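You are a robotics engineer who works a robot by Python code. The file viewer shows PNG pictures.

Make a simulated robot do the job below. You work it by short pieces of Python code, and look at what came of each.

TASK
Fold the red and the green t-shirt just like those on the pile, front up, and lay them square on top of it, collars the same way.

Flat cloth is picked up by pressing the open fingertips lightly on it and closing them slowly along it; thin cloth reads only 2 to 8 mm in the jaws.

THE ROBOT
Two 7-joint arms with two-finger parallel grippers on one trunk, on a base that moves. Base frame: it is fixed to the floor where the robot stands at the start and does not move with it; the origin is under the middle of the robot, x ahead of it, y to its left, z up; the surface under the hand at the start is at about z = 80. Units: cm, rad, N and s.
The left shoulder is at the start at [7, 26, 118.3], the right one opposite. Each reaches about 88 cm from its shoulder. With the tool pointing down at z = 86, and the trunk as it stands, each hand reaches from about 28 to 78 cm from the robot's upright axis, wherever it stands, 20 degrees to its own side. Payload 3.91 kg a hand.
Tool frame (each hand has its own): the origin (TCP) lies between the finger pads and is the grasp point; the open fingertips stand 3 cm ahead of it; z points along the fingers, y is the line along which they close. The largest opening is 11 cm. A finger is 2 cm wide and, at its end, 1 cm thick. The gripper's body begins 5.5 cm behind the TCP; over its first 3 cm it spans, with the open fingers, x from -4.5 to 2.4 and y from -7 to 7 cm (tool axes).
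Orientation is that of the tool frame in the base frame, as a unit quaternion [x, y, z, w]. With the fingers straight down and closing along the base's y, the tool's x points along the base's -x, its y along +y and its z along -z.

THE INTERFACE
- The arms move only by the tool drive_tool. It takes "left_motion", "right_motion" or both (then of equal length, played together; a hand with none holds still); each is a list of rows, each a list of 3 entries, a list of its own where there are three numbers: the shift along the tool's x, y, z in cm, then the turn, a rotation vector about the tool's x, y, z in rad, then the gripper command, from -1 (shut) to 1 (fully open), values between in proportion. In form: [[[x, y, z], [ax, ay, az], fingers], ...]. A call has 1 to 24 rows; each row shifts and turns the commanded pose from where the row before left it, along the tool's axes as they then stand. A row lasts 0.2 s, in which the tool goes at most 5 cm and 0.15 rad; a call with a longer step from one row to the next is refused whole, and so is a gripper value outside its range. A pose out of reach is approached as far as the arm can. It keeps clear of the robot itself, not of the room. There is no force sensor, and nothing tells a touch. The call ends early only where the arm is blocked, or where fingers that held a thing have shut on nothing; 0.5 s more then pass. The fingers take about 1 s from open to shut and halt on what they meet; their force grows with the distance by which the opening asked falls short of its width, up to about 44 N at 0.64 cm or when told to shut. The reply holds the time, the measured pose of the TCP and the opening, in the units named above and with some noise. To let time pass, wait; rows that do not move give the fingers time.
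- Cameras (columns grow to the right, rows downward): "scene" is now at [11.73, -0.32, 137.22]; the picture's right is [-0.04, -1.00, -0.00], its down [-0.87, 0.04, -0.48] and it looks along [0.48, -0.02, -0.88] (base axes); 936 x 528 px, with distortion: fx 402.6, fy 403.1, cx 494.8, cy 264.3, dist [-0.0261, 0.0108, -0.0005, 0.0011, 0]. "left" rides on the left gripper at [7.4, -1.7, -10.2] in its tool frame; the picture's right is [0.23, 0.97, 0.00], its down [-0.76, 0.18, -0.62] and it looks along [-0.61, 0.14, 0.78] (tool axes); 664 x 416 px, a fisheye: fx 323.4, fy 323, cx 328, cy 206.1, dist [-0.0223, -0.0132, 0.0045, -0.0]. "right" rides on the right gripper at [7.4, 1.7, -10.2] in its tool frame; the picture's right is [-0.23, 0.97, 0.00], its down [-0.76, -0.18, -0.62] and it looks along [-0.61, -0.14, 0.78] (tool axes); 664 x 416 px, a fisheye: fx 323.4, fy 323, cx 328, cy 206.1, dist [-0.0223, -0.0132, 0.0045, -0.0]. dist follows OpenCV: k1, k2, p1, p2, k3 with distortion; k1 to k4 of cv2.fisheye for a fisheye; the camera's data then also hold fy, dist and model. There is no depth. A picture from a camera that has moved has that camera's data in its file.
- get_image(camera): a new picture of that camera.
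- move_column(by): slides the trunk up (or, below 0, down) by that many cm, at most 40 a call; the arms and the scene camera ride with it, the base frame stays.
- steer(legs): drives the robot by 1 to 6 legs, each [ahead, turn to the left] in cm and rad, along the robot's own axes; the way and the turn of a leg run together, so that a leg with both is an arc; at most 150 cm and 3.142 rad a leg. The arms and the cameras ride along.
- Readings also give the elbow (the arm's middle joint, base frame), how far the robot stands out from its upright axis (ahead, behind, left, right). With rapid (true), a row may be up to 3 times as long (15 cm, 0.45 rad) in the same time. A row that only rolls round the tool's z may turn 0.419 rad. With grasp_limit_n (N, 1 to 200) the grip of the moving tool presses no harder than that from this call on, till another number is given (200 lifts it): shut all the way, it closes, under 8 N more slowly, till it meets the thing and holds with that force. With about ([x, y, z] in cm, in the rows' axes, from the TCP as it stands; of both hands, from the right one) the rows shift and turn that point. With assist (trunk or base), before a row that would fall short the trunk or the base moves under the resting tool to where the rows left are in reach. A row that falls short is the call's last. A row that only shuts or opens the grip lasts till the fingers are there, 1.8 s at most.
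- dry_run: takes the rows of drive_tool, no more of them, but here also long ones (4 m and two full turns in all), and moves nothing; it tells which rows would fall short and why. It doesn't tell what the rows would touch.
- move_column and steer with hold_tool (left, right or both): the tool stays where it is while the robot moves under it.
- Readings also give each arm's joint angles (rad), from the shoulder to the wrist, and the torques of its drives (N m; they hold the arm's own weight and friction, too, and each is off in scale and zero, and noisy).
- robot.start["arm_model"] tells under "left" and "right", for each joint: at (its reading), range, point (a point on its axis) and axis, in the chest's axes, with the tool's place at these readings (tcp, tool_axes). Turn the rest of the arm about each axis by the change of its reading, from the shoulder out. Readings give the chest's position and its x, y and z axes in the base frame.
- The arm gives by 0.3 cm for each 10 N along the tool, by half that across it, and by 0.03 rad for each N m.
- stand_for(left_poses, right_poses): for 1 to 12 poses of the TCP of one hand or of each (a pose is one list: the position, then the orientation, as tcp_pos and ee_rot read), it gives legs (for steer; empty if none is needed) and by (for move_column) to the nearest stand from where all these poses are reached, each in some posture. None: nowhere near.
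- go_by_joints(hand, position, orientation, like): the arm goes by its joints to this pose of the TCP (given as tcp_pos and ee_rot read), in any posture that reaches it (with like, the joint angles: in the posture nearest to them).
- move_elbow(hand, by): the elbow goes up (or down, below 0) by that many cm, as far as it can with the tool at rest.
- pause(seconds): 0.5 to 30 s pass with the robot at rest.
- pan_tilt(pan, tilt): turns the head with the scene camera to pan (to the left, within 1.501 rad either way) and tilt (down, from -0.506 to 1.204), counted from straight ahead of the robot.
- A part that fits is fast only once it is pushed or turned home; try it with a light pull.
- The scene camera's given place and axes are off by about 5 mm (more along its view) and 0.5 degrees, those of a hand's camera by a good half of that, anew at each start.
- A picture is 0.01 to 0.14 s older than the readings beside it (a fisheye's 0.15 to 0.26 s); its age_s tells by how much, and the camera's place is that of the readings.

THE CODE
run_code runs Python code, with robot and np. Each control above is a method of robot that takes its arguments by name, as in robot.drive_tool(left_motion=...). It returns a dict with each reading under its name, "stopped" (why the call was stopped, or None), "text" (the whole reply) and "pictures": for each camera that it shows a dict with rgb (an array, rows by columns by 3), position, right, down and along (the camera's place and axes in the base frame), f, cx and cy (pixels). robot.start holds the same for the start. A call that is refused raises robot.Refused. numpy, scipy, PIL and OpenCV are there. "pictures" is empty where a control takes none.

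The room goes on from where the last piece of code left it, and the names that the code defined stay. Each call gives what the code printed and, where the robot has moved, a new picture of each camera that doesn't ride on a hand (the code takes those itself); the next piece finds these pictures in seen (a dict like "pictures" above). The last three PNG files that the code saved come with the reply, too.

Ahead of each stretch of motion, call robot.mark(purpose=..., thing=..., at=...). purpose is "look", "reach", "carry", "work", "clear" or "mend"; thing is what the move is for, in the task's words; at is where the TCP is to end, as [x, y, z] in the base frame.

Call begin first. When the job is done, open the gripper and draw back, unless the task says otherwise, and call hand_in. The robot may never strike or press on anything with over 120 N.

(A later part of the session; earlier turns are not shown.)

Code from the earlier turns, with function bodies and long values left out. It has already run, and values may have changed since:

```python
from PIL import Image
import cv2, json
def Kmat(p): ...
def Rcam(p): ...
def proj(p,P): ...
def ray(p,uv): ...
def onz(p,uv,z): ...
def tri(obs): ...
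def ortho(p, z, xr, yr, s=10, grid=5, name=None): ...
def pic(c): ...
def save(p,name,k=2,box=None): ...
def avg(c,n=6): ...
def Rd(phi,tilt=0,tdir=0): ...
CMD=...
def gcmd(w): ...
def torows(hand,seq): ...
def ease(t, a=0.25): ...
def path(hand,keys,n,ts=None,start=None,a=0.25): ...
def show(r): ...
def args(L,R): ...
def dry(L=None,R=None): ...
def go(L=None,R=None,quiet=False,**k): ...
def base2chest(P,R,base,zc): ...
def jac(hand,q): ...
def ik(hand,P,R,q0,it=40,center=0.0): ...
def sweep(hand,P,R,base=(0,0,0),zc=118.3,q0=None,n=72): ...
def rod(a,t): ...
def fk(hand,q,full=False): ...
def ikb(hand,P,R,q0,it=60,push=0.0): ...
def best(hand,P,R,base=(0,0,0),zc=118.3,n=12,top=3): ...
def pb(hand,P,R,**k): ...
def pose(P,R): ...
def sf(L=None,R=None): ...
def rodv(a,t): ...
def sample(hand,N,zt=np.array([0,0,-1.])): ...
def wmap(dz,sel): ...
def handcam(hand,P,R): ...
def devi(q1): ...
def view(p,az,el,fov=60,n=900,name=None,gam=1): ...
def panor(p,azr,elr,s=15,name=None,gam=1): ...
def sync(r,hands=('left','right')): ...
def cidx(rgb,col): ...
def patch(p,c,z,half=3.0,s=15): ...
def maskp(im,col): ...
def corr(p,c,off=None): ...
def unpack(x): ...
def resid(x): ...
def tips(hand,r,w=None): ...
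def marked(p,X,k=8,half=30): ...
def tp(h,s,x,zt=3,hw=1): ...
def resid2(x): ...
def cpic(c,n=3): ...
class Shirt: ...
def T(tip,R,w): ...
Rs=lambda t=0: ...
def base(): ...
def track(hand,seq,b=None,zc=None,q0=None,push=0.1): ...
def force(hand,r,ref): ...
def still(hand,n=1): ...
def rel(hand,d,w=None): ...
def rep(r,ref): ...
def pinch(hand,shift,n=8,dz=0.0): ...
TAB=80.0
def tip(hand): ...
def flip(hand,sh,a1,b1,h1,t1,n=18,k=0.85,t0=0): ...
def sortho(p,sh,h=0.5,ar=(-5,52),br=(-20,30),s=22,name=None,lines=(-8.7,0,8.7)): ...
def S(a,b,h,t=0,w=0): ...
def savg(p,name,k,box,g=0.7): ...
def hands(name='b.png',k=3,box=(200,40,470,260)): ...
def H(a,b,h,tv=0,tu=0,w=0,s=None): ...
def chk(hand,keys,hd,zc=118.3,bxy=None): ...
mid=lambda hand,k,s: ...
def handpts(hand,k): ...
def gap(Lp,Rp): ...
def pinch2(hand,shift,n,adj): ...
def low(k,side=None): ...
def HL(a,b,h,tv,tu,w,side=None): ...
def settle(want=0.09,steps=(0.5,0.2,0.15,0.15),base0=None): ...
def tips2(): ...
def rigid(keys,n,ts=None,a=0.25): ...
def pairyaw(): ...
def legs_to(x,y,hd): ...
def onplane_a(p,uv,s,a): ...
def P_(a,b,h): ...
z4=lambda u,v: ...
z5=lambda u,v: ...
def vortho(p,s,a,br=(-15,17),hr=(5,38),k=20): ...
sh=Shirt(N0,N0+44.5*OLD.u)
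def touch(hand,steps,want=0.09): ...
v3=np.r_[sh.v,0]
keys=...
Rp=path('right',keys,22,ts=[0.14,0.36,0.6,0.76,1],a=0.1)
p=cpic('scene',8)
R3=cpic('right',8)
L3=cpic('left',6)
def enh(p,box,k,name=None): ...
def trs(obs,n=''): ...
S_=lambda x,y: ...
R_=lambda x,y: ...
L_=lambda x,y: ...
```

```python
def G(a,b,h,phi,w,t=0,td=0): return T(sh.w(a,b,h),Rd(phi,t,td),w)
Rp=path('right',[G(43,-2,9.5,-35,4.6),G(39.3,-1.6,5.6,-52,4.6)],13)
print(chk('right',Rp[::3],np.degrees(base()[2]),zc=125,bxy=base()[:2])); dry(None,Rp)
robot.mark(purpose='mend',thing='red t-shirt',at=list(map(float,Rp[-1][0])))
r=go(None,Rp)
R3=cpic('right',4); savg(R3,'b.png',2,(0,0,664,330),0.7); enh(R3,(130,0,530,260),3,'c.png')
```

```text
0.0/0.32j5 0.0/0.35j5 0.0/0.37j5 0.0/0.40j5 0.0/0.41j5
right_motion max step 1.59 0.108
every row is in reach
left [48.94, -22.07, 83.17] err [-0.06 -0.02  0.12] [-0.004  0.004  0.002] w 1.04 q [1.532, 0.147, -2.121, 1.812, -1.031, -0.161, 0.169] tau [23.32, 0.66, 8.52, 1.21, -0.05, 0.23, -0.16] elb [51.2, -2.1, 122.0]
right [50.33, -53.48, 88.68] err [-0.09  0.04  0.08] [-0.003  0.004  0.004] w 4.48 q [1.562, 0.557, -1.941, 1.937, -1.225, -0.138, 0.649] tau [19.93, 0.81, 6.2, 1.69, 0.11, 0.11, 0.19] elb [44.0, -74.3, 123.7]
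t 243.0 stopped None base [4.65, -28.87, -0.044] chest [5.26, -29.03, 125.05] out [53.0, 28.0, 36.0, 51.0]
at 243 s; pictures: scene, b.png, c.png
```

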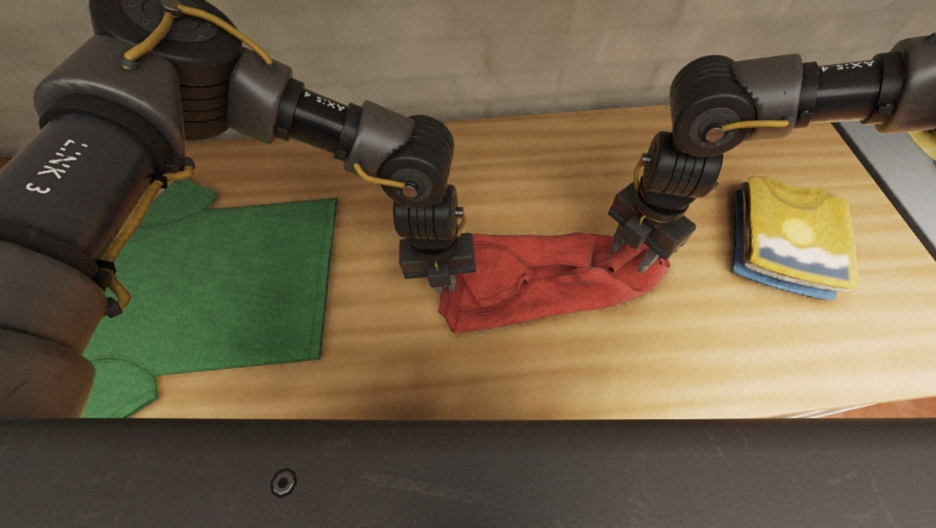

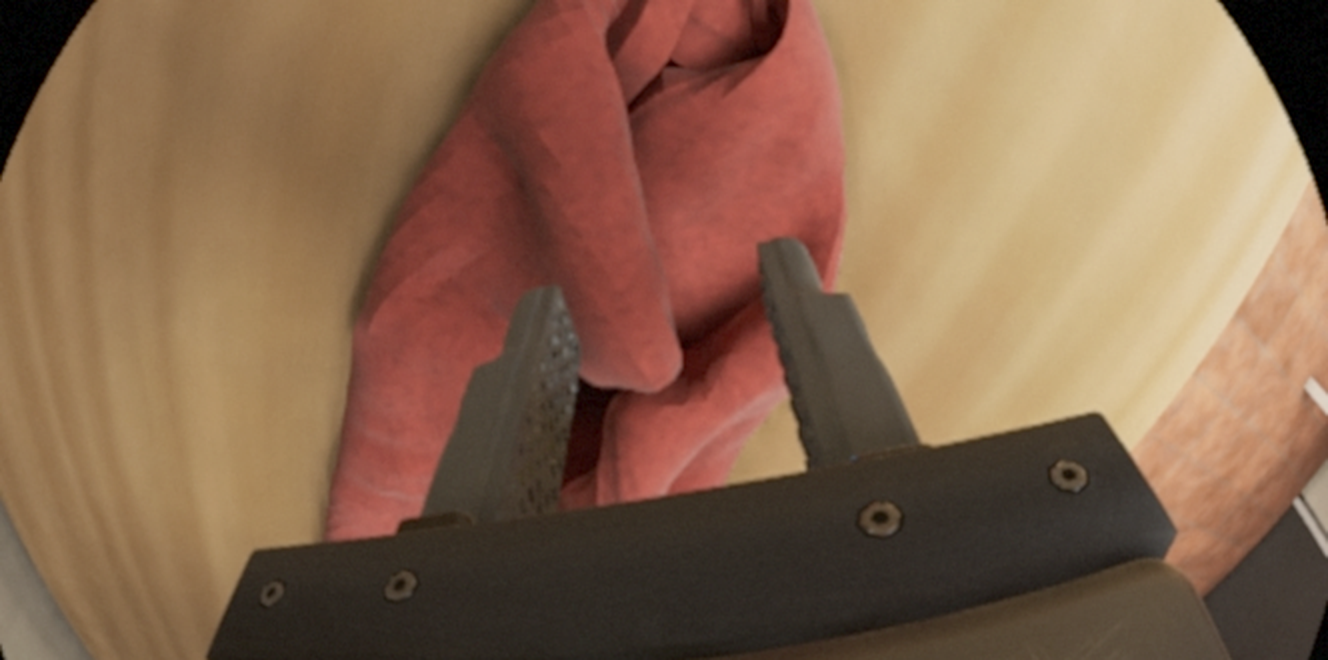

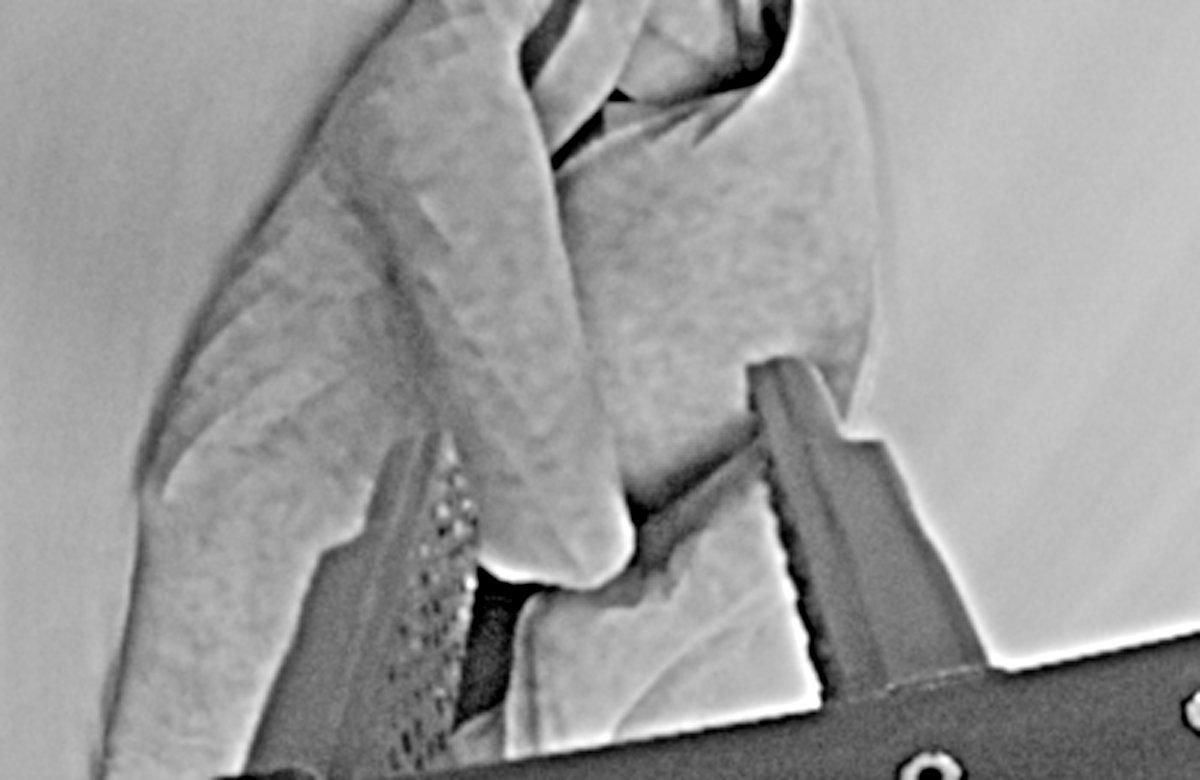

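```python
Rp=path('right',[G(38.6,-1.5,2.4,-52,4.6)],5)
k=Rp[-1]; Rp+=[(k[0],k[1],w) for w in (3.6,2.6,1.6,0.6,0,0,0)]
robot.mark(purpose='mend',thing='red t-shirt',at=list(map(float,Rp[-1][0])))
r=go(None,Rp)
print(r['right_gripper_width'])
if r['right_gripper_width']>0.15:
    Rp=path('right',[G(39.8,0.5,6,-56,0),G(41.5,6,8,-66,0),G(42,10,6.5,-75,0)],14)
    robot.mark(purpose='mend',thing='red t-shirt',at=list(map(float,Rp[-1][0])))
    r=go(None,Rp)
p=cpic('scene',4); sortho(p,sh,1.5,(18,58),(-15,18),30,'a.png')
R3=cpic('right',4); savg(R3,'b.png',2,(0,0,664,330),0.7)
```

```text
left [48.94, -22.07, 83.17] err [-0.06 -0.02  0.12] [-0.004  0.004  0.002] w 1.04 q [1.531, 0.147, -2.121, 1.81, -1.031, -0.161, 0.168] tau [23.4, 0.36, 9.0, 1.26, -0.07, 0.25, -0.17] elb [51.2, -2.1, 122.0]
right [50.41, -52.72, 85.45] err [-0.06  0.1   0.05] [-0.002  0.001 -0.004] w 0.33 q [1.504, 0.522, -1.974, 1.876, -1.169, -0.183, 0.625] tau [19.44, 0.98, 6.15, 1.99, 0.02, 0.22, 0.2] elb [44.5, -73.2, 121.6]
t 252.1 stopped None base [4.65, -28.87, -0.044] chest [5.26, -29.03, 125.08] out [53.0, 28.0, 36.0, 50.0]
0.33
left [48.95, -22.07, 83.17] err [-0.05 -0.02  0.12] [-0.004  0.004  0.002] w 1.04 q [1.531, 0.147, -2.121, 1.81, -1.031, -0.161, 0.169] tau [23.97, 0.12, 8.37, 1.81, -0.21, 0.16, -0.16] elb [51.2, -2.1, 122.0]
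right [62.15, -55.43, 89.6] err [-0.02  0.04  0.1 ] [ 0.    -0.003  0.002] w 0.33 q [1.576, 0.447, -1.93, 1.415, -1.215, 0.056, 0.67] tau [23.03, 0.9, 6.31, 0.26, -0.02, 0.05, 0.25] elb [45.9, -70.6, 124.2]
t 255.2 stopped None base [4.65, -28.87, -0.044] chest [5.27, -29.02, 125.08] out [64.0, 28.0, 36.0, 48.0]
at 255 s; pictures: scene, a.png, b.png
```

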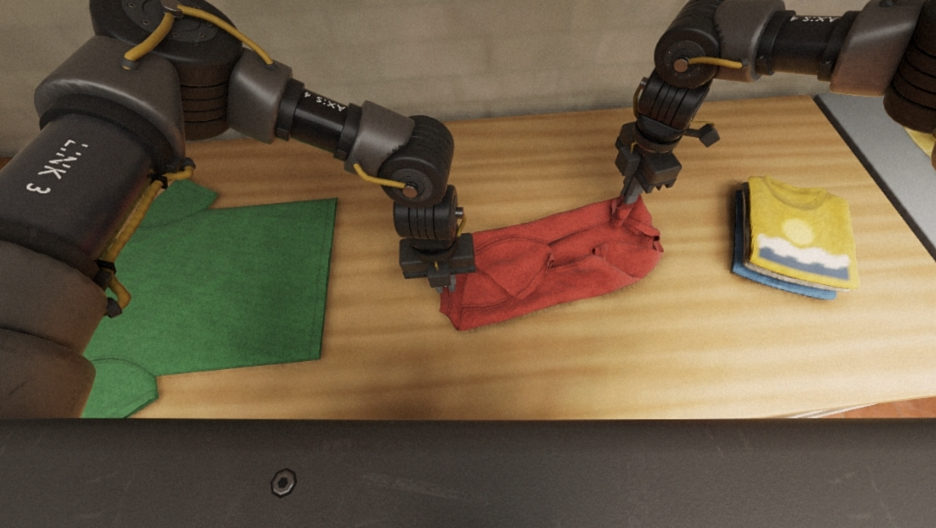

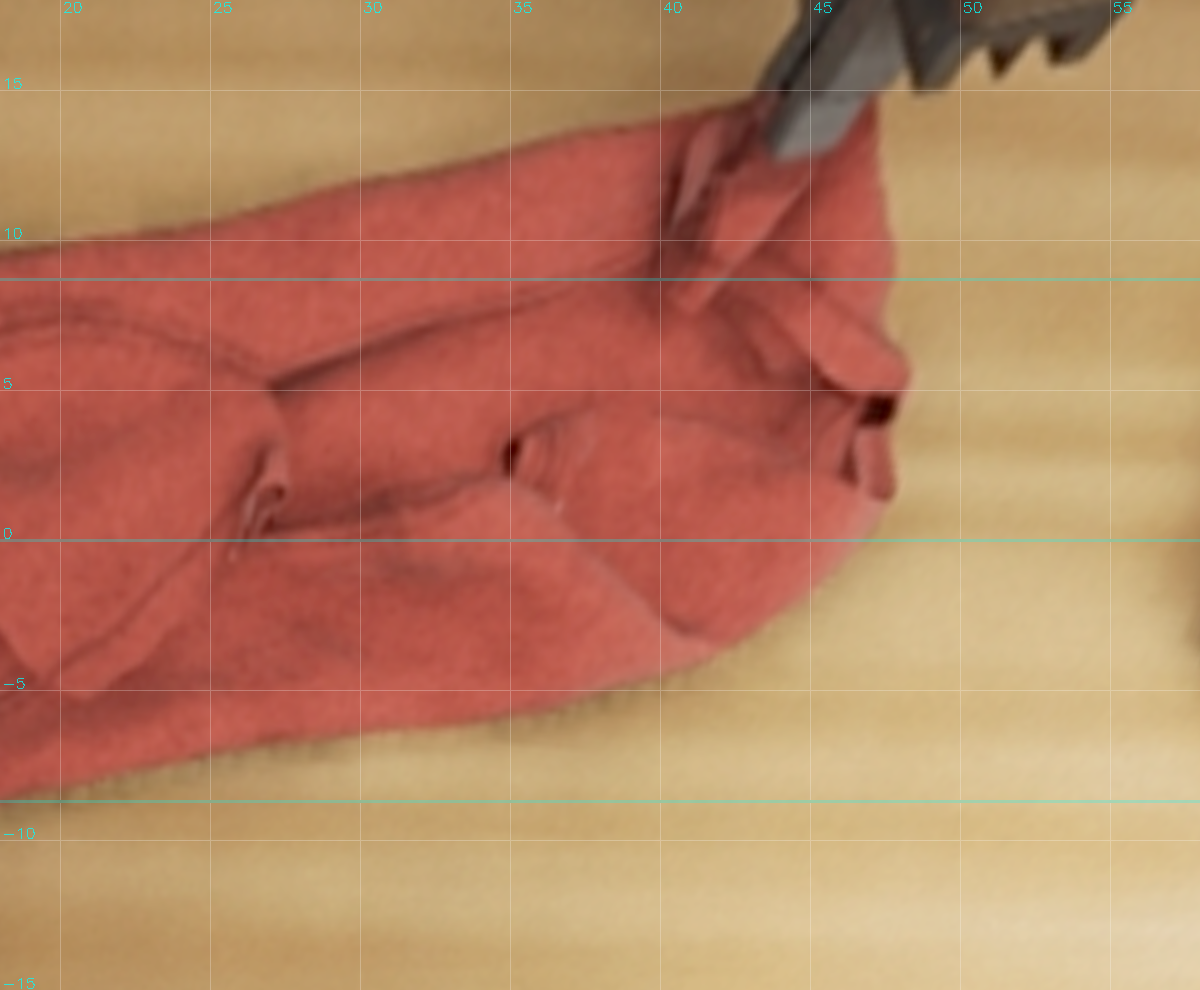

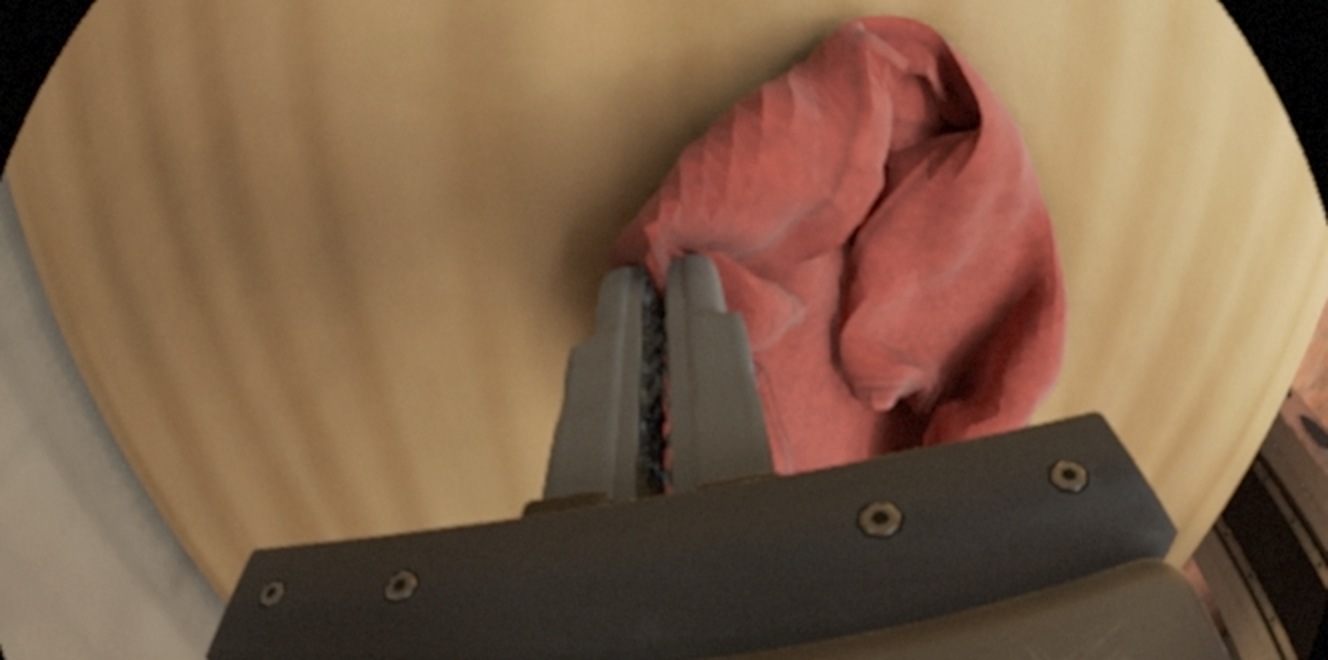

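```python
L3=cpic('left',4)
sortho(p,sh,0.6,(0,52),(-14,18),24,'a.png'); savg(L3,'b.png',2,(0,0,664,330),0.7)
print(robot.start['arm_model'].keys()); print([k for k in robot.start.keys()])
print(robot.start['text'][:1500])
```

```text
dict_keys(['left', 'right'])
['stopped', 'text', 'time', 'left_tcp_pos', 'left_ee_rot', 'left_gripper_width', 'left_joint angles', 'left_joint torques', 'left_elbow', 'right_tcp_pos', 'right_ee_rot', 'right_gripper_width', 'right_joint angles', 'right_joint torques', 'right_elbow', 'trunk travel left (down, up)', 'robot x, y, heading', 'stands out', 'chest position', 'chest axes', 'head pan, tilt', 'pictures', 'arm_model']
time: 0.0
left_tcp_pos: [45.74, -0.25, 114.27]
left_ee_rot: [-0.001, 1.0, -0.001, -0.001]
left_gripper_width: 10.99
left_joint angles: [2.595, -0.126, -2.318, 1.735, -0.499, 0.873, -2.751]
left_joint torques: [19.33, 10.74, 5.34, -4.29, -0.07, 0.26, -0.17]
left_elbow: [28.2, 19.0, 149.0]
right_tcp_pos: [41.15, -38.15, 111.13]
right_ee_rot: [0.001, 1.0, 0.0, 0.0]
right_gripper_width: 10.99
right_joint angles: [-0.424, 2.351, 0.595, 2.147, -1.164, 0.581, 2.67]
right_joint torques: [12.38, 10.26, 5.15, -2.81, 0.01, 0.21, 0.23]
right_elbow: [20.8, -51.7, 142.6]
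trunk travel left (down, up): [-69.3, 24.7]
robot x, y, heading: [0.01, 0.26, -0.002]
stands out: [51.0, 28.0, 32.0, 60.0]
chest position: [0.02, -0.02, 118.26]
chest axes: [[1.0, 0.0, -0.0002], [0.0, 1.0, 0.0002], [0.0002, -0.0002, 1.0]]
head pan, tilt: [-0.044, 1.066]
at 255 s; pictures: a.png, b.png
```

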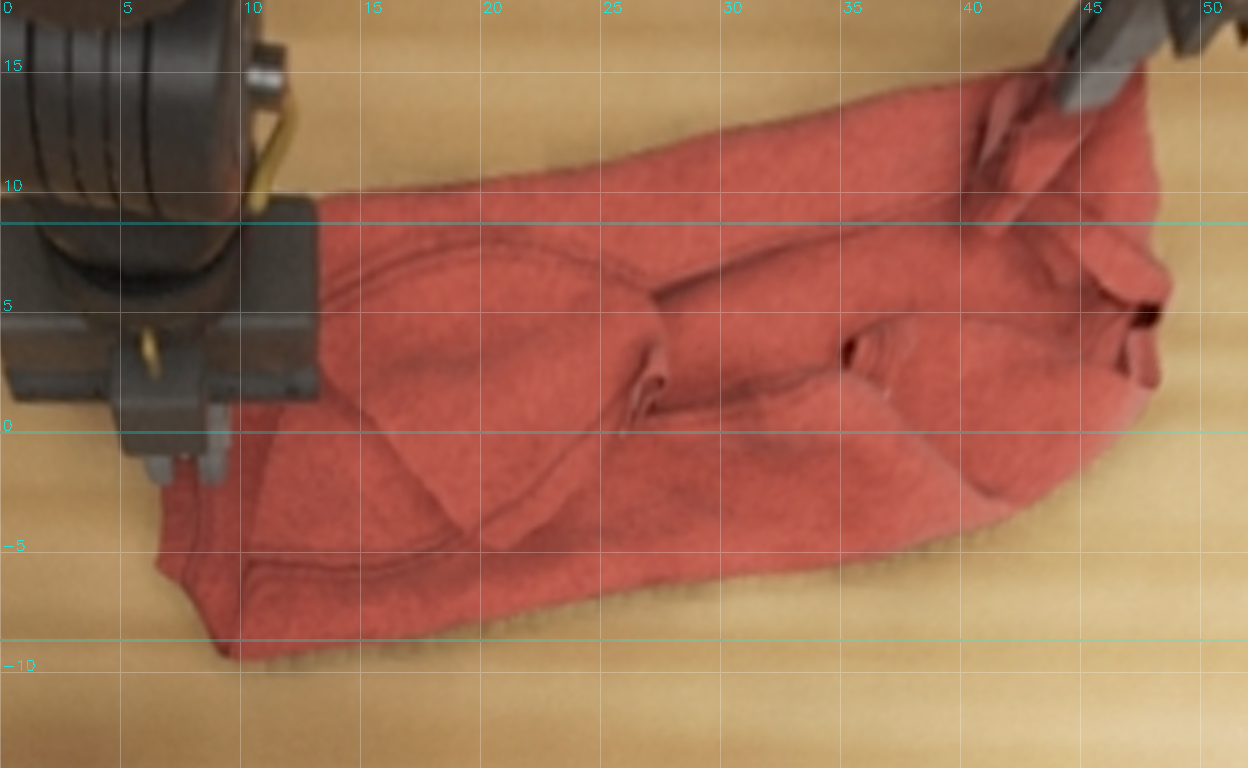

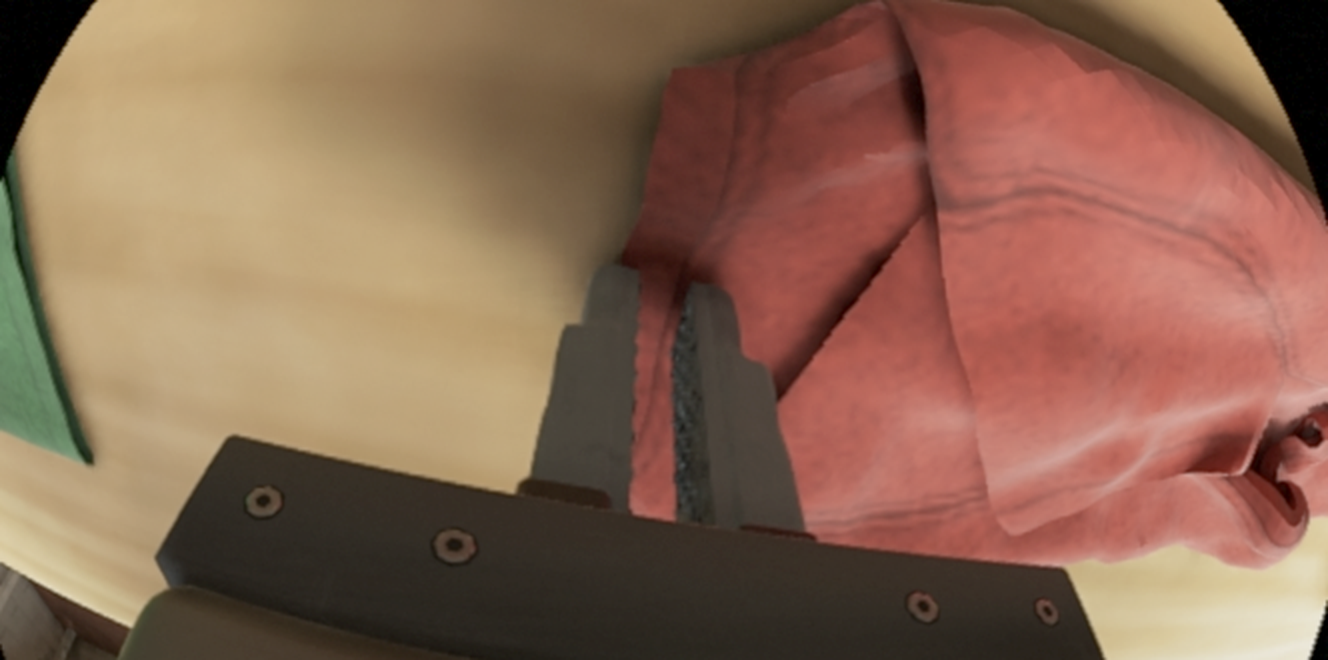

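```python
sortho(L3,sh,0.6,(0,30),(-10,14),36,'a.png')
for n,uv,h in [('neck far',(336,35),0.3),('shoulder corner',(442,1),0.8),('arm seam top',(470,105),1.0),('sleeve tip',(502,266),1.2)]:
    X=onz(L3,uv,TAB+h)[0]; print(n,np.round(sh.ab(X),1))
hd=np.degrees(base()[2]); bxy=base()[:2]
for zc in (125,135,142):
    for hand,a,hs in (('left',8,(0.5,15,30,36,36,25,12,1)),('right',39,(6,20,36,42,42,31,18,5))):
        keys=[S(a,b,h,t,0) for b,h,t in zip((9,0,-10,-16,-20,-8,5,17),hs,(0,0,-10,-20,-25,-10,5,20))]
        print(zc,hand,chk(hand,keys,hd,zc,bxy))
```

```text
neck far [6.9 4.5]
shoulder corner [10.4  7.2]
arm seam top [13.2  3.4]
sleeve tip [21.  -5.7]
125 left 0.0/0.43j5 0.0/0.46j5 0.0/0.30j4 0.0/0.28j4 0.0/0.21j4 0.0/0.34j4 0.0/0.43j5 0.0/0.44j5
125 right 0.0/0.41j5 0.0/0.39j5 0.0/0.32j4 0.0/0.31j5 0.0/0.23j4 0.0/0.34j4 0.0/0.40j5 0.0/0.52j5
135 left 0.0/0.45j5 0.0/0.43j5 0.0/0.28j4 0.0/0.21j4 0.0/0.15j4 0.0/0.38j4 0.0/0.42j5 0.0/0.54j2
135 right 0.0/0.45j5 0.0/0.40j5 0.0/0.23j4 0.0/0.18j4 0.0/0.09j4 0.0/0.31j4 0.0/0.42j5 0.0/0.61j5
142 left 0.0/0.41j2 0.0/0.42j5 0.0/0.34j4 0.0/0.22j4 0.0/0.17j4 0.0/0.46j4 0.0/0.43j5 0.0/0.47j2
142 right 0.0/0.49j5 0.0/0.42j5 0.0/0.24j4 0.0/0.14j4 0.0/0.06j4 0.0/0.36j4 0.0/0.45j5 0.0/0.72j5
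at 255 s; pictures: a.png
```

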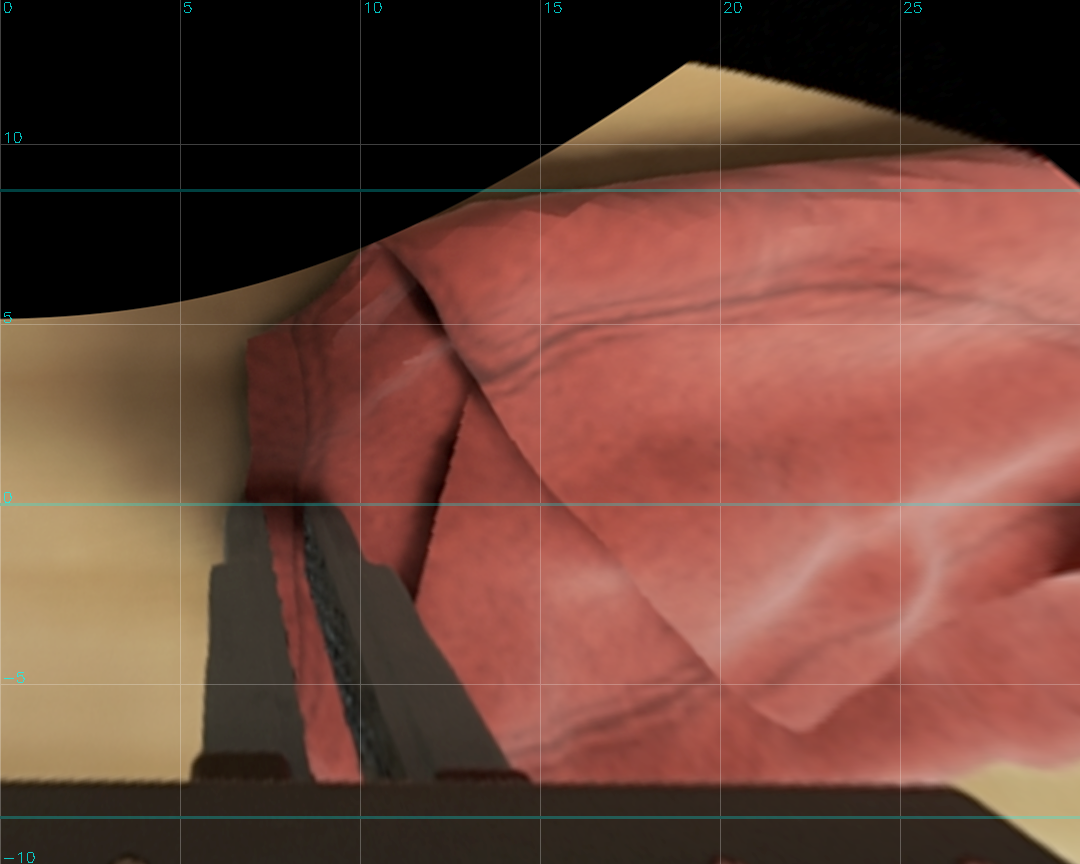

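```python
Lp=path('left',[G(8,-0.3,3.2,-8,1.5),G(10,4,4.5,-55,3.5),S(11.3,6.5,2.6,0,4.2)],16,ts=[0.22,0.62,1])
Rp=path('right',[G(40.8,10,6.0,-80,0)],16)
print(chk('left',Lp[::3],hd,125,bxy)); dry(Lp,Rp); print(gap(Lp,Rp))
robot.mark(purpose='mend',thing='red t-shirt',at=list(map(float,Lp[-1][0])))
r=go(Lp,Rp)
L3=cpic('left',4); sortho(L3,sh,0.7,(3,25),(-4,14),44,'a.png'); savg(L3,'b.png',2,(0,0,664,330),0.7)
```

```text
0.0/0.42j5 0.0/0.43j5 0.0/0.43j5 0.0/0.43j5 0.0/0.42j5 0.0/0.42j5
left_motion max step 1.22 0.171
right_motion max step 0.11 0.007
every row is in reach
15.0
Traceback (most recent call last):
  File "code88", line 5, in <module>
    r=go(Lp,Rp)
  File "code5", line 61, in go
    r=robot.drive_tool(**args(L,R),**k)
Refused: row 6 steps farther than a row can; nothing moved
at 255 s; pictures: scene
```

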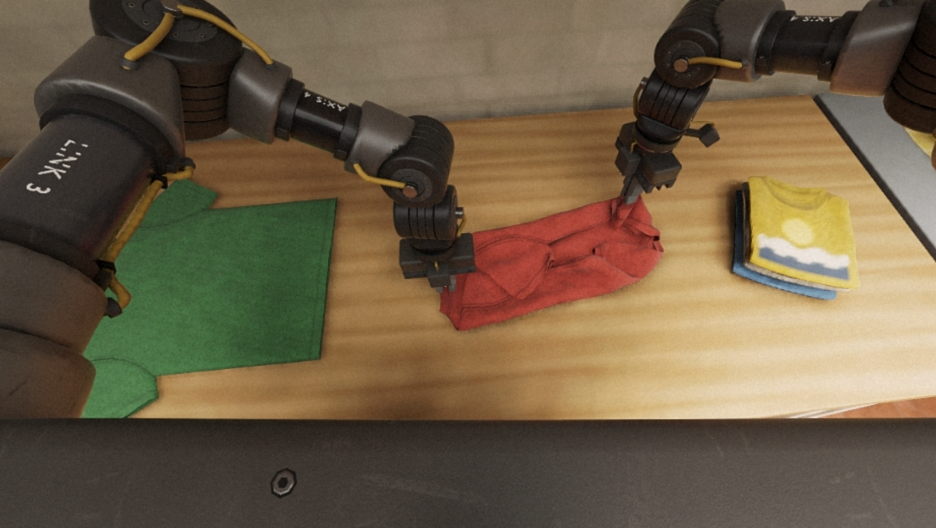

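```python
Lp=path('left',[G(8,-0.3,3.2,-8,1.5),G(10,4,4.5,-50,3.5),S(11.3,6.5,2.6,0,4.2)],19,ts=[0.22,0.62,1])
Rp=path('right',[G(40.8,10,6.0,-80,0)],19)
dry(Lp,Rp)
robot.mark(purpose='mend',thing='red t-shirt',at=list(map(float,Lp[-1][0])))
r=go(Lp,Rp)
L3=cpic('left',4); sortho(L3,sh,0.7,(3,25),(-4,14),44,'a.png'); savg(L3,'b.png',2,(0,0,664,330),0.7)
```

```text
left_motion max step 1.03 0.129
right_motion max step 0.09 0.006
every row is in reach
left [56.66, -25.08, 85.57] err [-0.05 -0.02 -0.03] [-0.001  0.001 -0.002] w 4.14 q [1.656, 0.017, -2.239, 1.534, -0.906, 0.108, -1.511] tau [27.85, 0.71, 9.18, 0.17, -0.03, 0.12, -0.14] elb [51.2, -6.8, 126.2]
right [62.03, -54.31, 89.05] err [-0.06 -0.03  0.05] [ 0.001  0.002 -0.   ] w 0.33 q [1.559, 0.428, -1.909, 1.407, -1.229, 0.047, 0.773] tau [23.24, 0.9, 6.05, 0.23, 0.08, 0.19, 0.28] elb [46.2, -69.9, 123.4]
t 259.7 stopped None base [4.65, -28.87, -0.044] chest [5.28, -29.05, 124.86] out [64.0, 28.0, 33.0, 47.0]
at 260 s; pictures: scene, a.png, b.png
```

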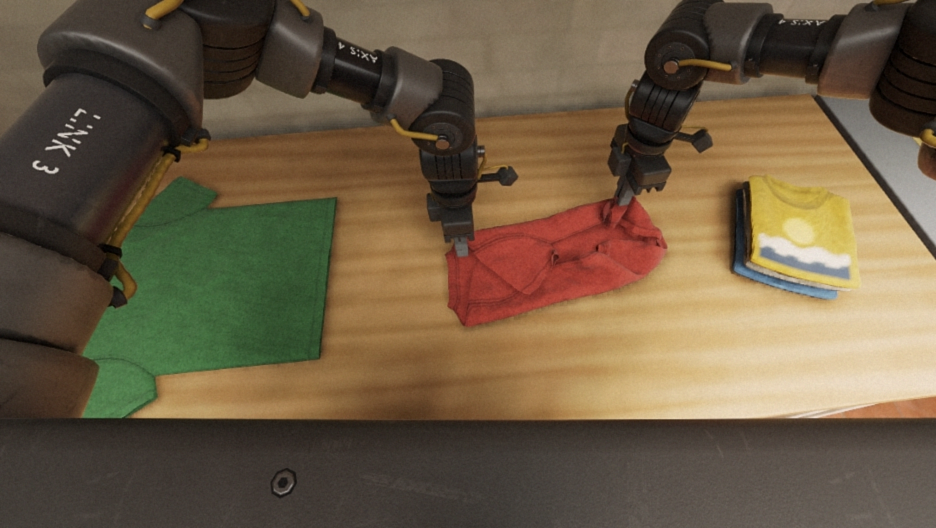

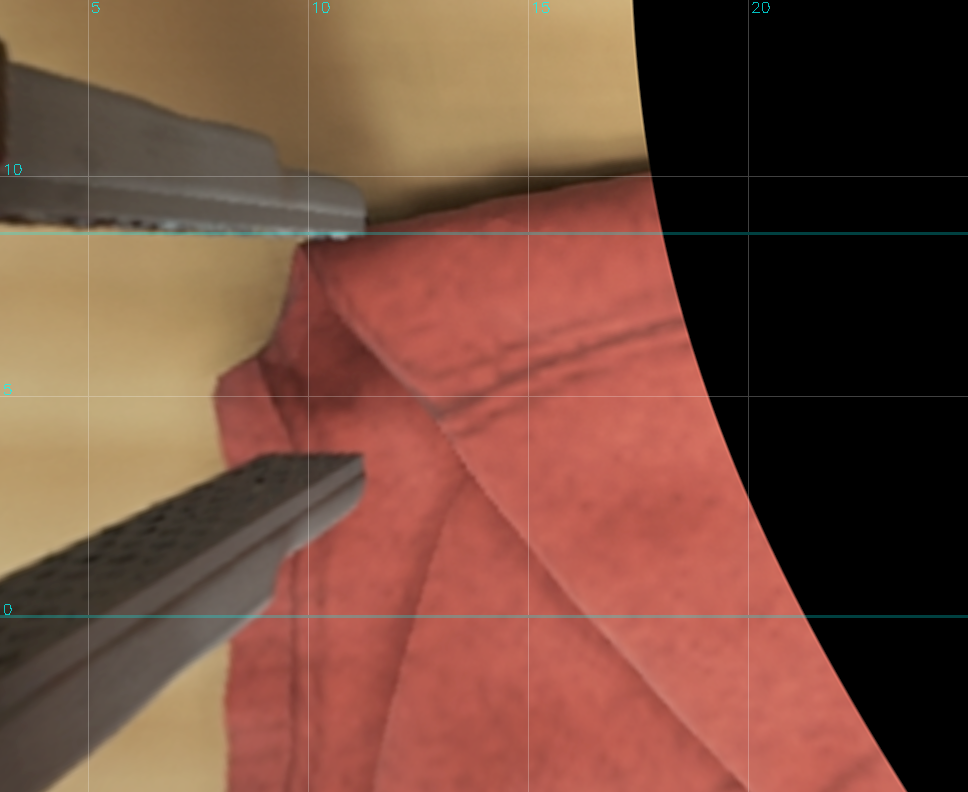

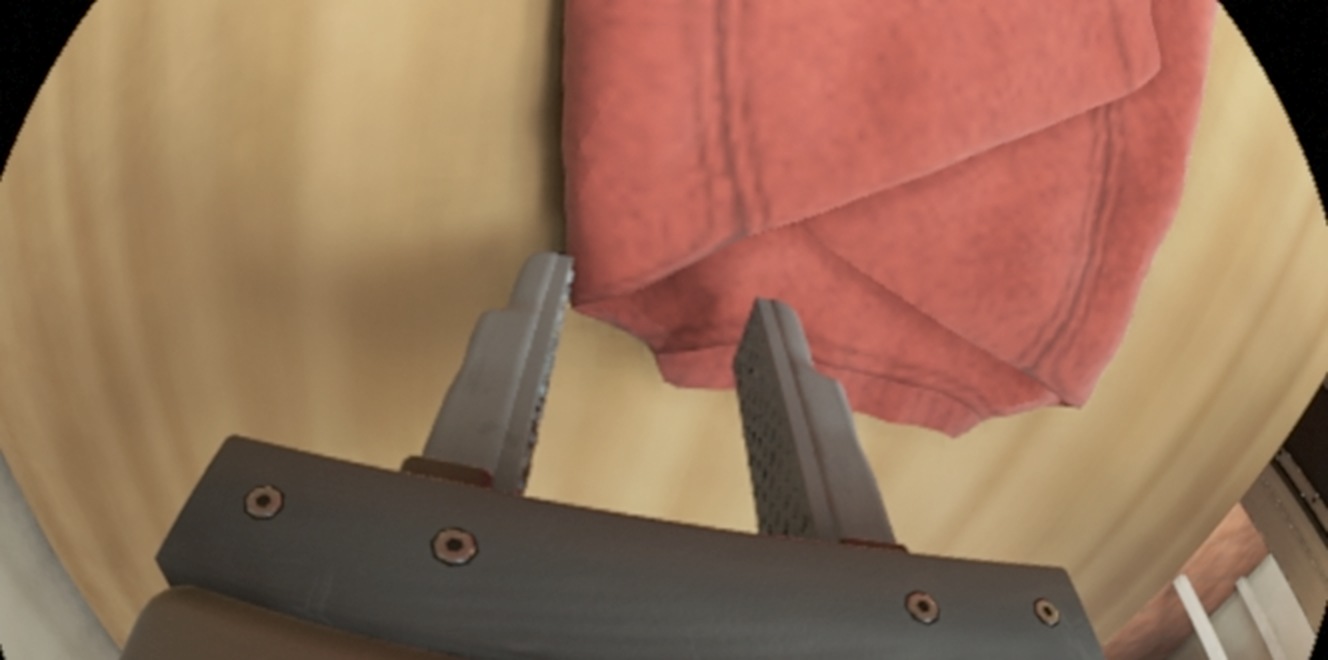

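```python
Lp=path('left',[S(11.7,6.4,0.35,0,4.2)],5)
robot.mark(purpose='mend',thing='red t-shirt',at=list(map(float,Lp[-1][0])))
r=go(Lp,None,quiet=True); dz=r['left_tcp_pos'][2]-CMD['left'][0][2]; print(dz)
adj=float(np.clip(dz-0.16,-0.2,0.2))
r=go(pinch2('left',-1.5*v3,8,adj),None)
L3=cpic('left',3);R3=cpic('right',3); hands()
```

```text
0.060000000000002274
left [55.09, -25.56, 83.41] err [-0.05  0.    0.16] [-0.004 -0.002  0.001] w 0.44 q [1.611, 0.005, -2.244, 1.55, -0.895, 0.051, -1.485] tau [25.42, 1.21, 8.16, 0.66, -0.07, 0.28, -0.11] elb [51.2, -7.2, 124.4]
right [62.02, -54.31, 89.04] err [-0.07 -0.03  0.04] [ 0.003  0.    -0.   ] w 0.33 q [1.559, 0.428, -1.909, 1.407, -1.229, 0.047, 0.773] tau [23.35, 1.16, 6.3, 0.35, -0.01, 0.16, 0.27] elb [46.2, -69.9, 123.4]
t 263.2 stopped None base [4.65, -28.87, -0.044] chest [5.28, -29.04, 124.86] out [64.0, 28.0, 33.0, 47.0]
at 263 s; pictures: scene, b.png
```

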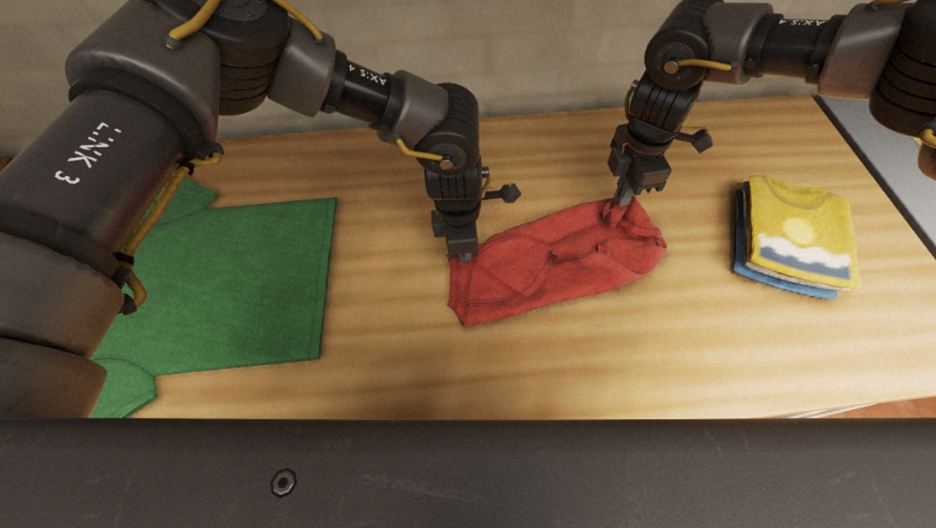

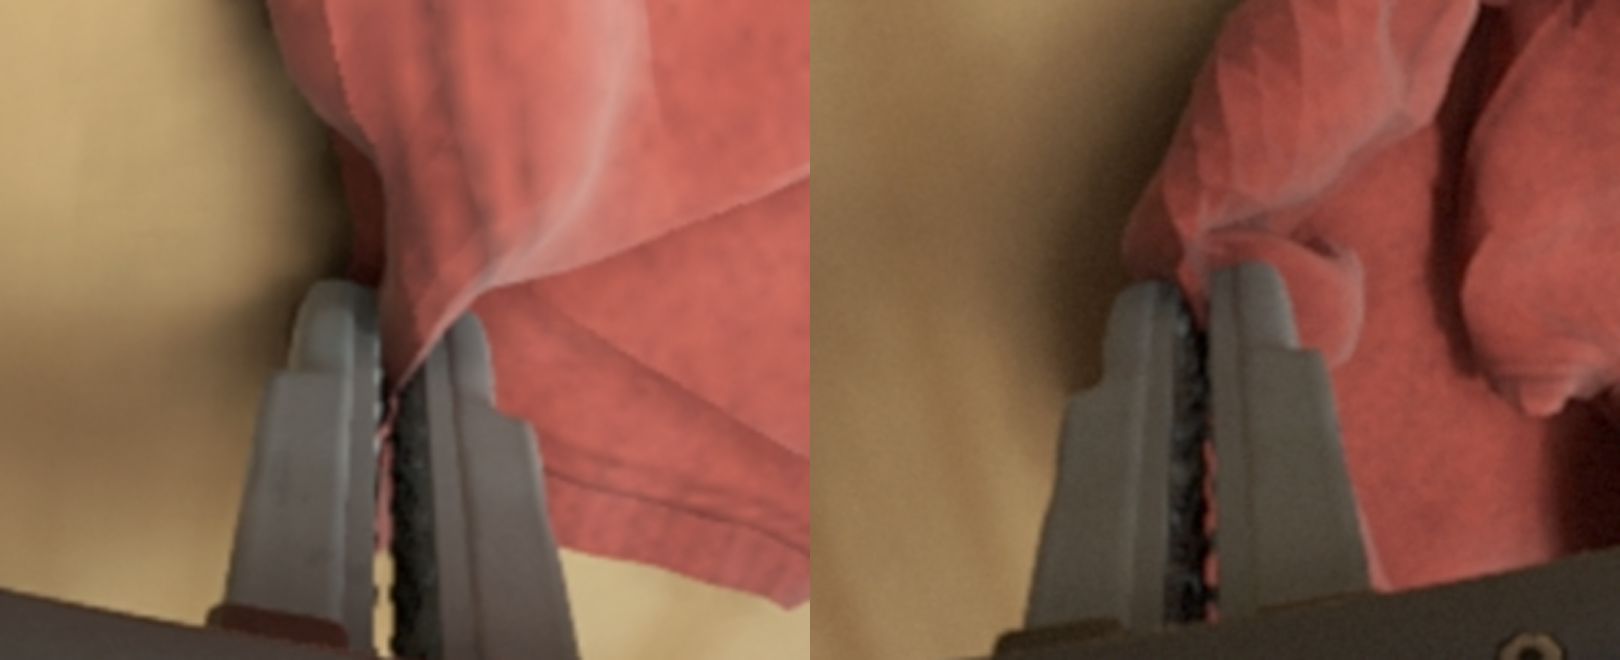

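```python
Lp=path('left',[S(10.5,2,10,0,0),S(8,-5,23,-6,0),S(6,-12,32,-14,0)],18,ts=[0.3,0.68,1])
Rp=path('right',[S(39.6,5.5,16,0,0),S(37.3,-4,30,-6,0),S(35.4,-12,39.5,-14,0)],18,ts=[0.3,0.68,1])
print([round(np.linalg.norm((a[0]+a[1].apply([0,0,3]))-(b[0]+b[1].apply([0,0,3]))),1) for a,b in zip(Lp,Rp)][::2]); d=dry(Lp,Rp)
robot.mark(purpose='mend',thing='red t-shirt',at=list(map(float,Lp[-1][0])))
r=go(Lp,Rp)
p=cpic('scene',3); savg(p,'a.png',2,(180,60,860,440),0.8)
L3=cpic('left',2);R3=cpic('right',2)
Image.fromarray(np.hstack([L3['rgb'],R3['rgb']])).resize((1992,624),Image.BICUBIC).save('b.png')
```

```text
[np.float64(30.1), np.float64(30.0), np.float64(30.0), np.float64(29.9), np.float64(30.0), np.float64(30.1), np.float64(30.2), np.float64(30.3), np.float64(30.3)]
left_motion max step 2.98 0.032
right_motion max step 3.43 0.032
every row is in reach
left [38.63, -20.91, 115.01] err [-0.  -0.   0.1] [0.001 0.001 0.003] w 0.44 q [2.215, 0.316, -1.773, 2.257, -1.021, 0.684, -0.974] tau [20.91, 2.22, 9.16, -1.58, 0.02, 0.45, -0.13] elb [43.6, 4.2, 146.9]
right [40.42, -50.25, 122.37] err [-0.09 -0.   -0.04] [-0.002  0.001  0.   ] w 0.33 q [2.433, 0.506, -1.894, 2.162, -1.257, 0.925, 1.527] tau [15.3, -1.6, 4.93, -3.52, -0.18, 0.61, 0.24] elb [33.6, -72.1, 150.7]
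t 267.2 stopped None base [4.65, -28.87, -0.044] chest [5.31, -29.03, 125.16] out [46.0, 28.0, 42.0, 49.0]
at 268 s; pictures: scene, a.png, b.png
```

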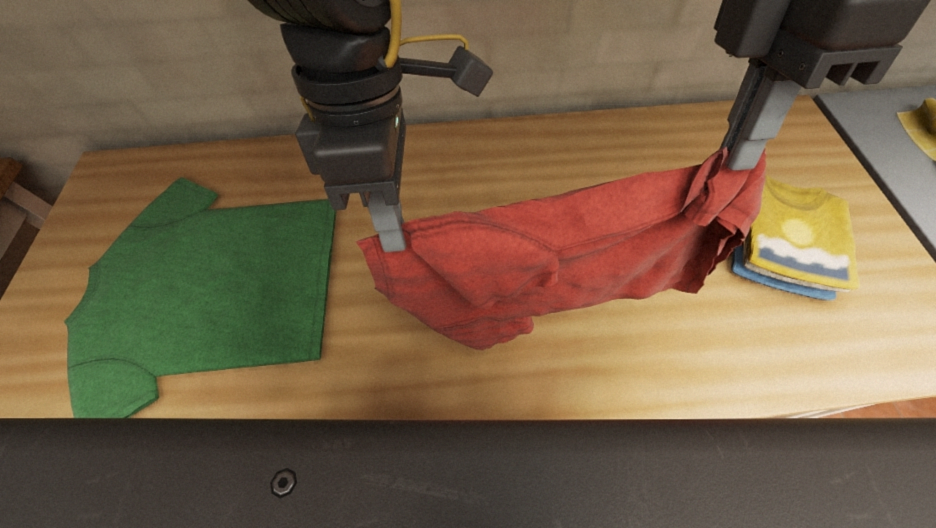

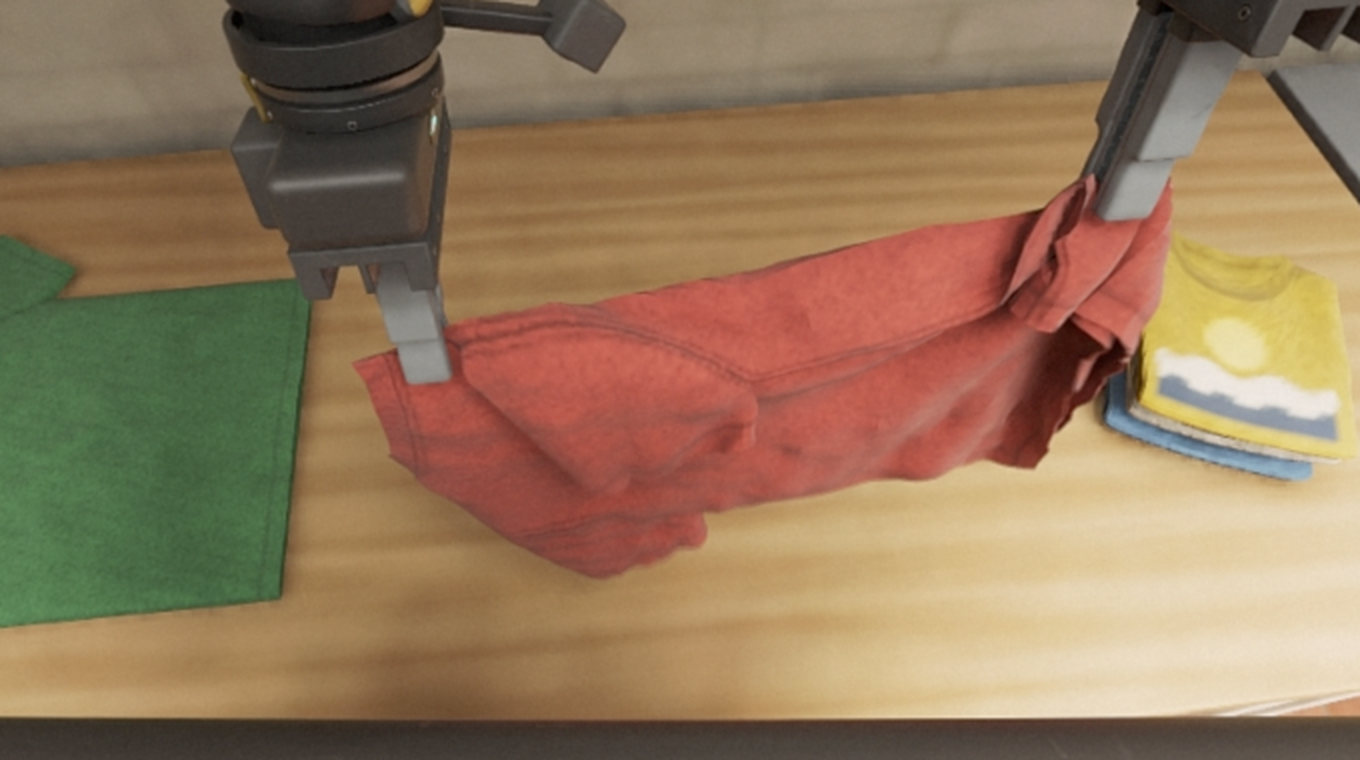

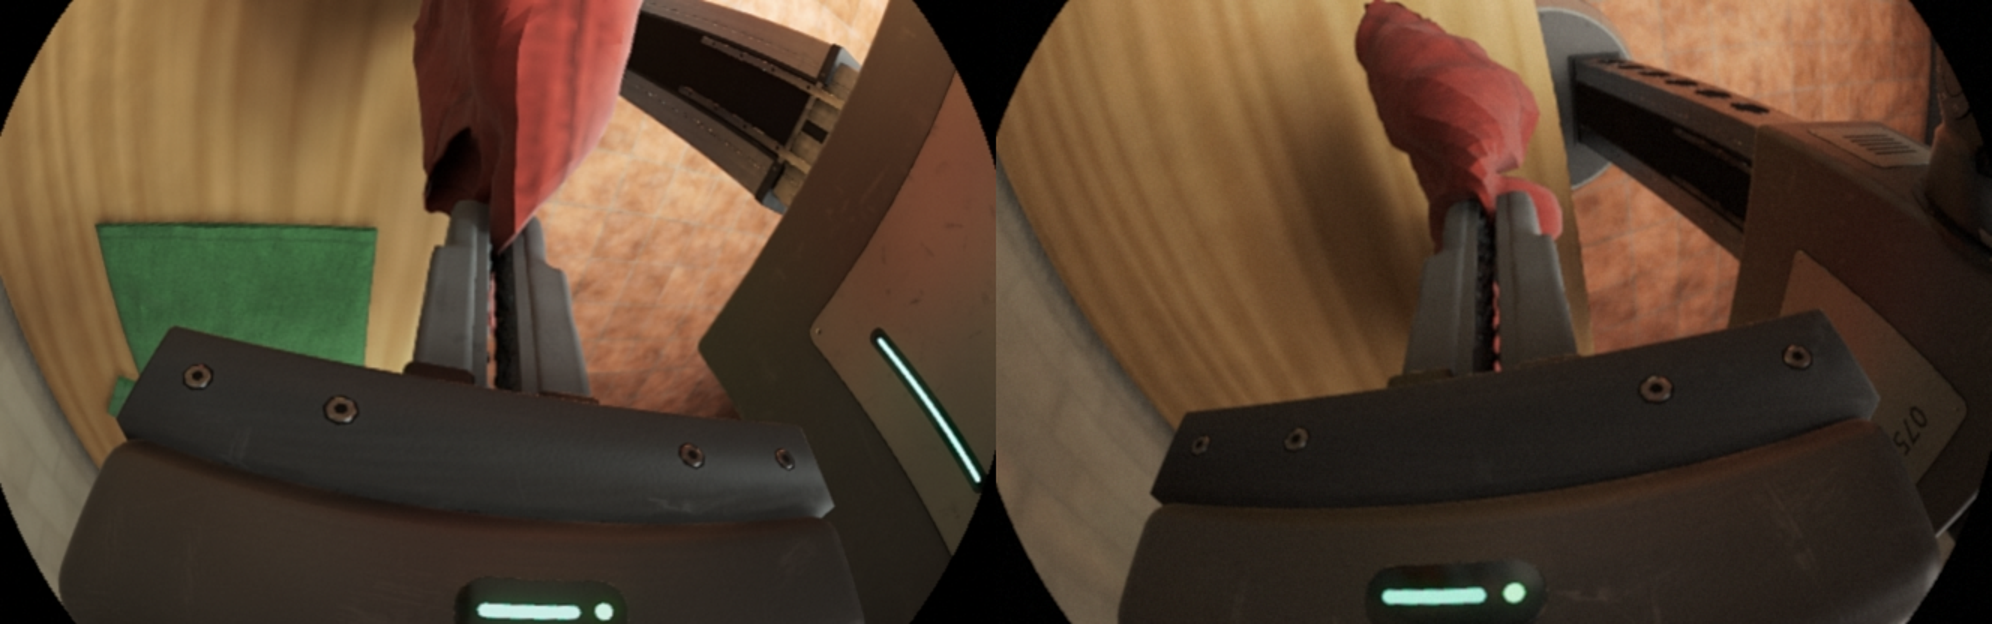

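```python
def bortho(p,b,ar,hr,s,name):
    A,Hh=np.meshgrid(np.arange(ar[0],ar[1],1/s),np.arange(hr[1],hr[0],-1/s))
    W=np.c_[sh.N+A.reshape(-1,1)*sh.u+b*sh.v,TAB+Hh.ravel()]
    uv=proj(p,W).astype(np.float32); im=cv2.remap(p['rgb'],uv[:,0].reshape(A.shape),uv[:,1].reshape(A.shape),cv2.INTER_CUBIC)
    im=(255*(im/255.)**0.7).astype(np.uint8); ov=im.copy()
    for a in range(int(np.ceil(ar[0]/5))*5,int(ar[1]),5):
        c=int((a-ar[0])*s); cv2.line(ov,(c,0),(c,im.shape[0]),(255,255,255)); cv2.putText(im,str(a),(c+2,12),0,.5,(0,255,255))
    for h in range(int(np.ceil(hr[0]/5))*5,int(hr[1]),5):
        c=int((hr[1]-h)*s); cv2.line(ov,(0,c),(im.shape[1],c),(255,255,255)); cv2.putText(im,str(h),(2,c-2),0,.5,(0,255,255))
    Image.fromarray(cv2.addWeighted(ov,.25,im,.75,0)).save(name)
p=cpic('scene',5); bortho(p,-12,(-3,52),(-3,44),22,'a.png'); savg(p,'b.png',6,(640,120,800,310),0.65)
```

```text
at 268 s; pictures: a.png, b.png
```

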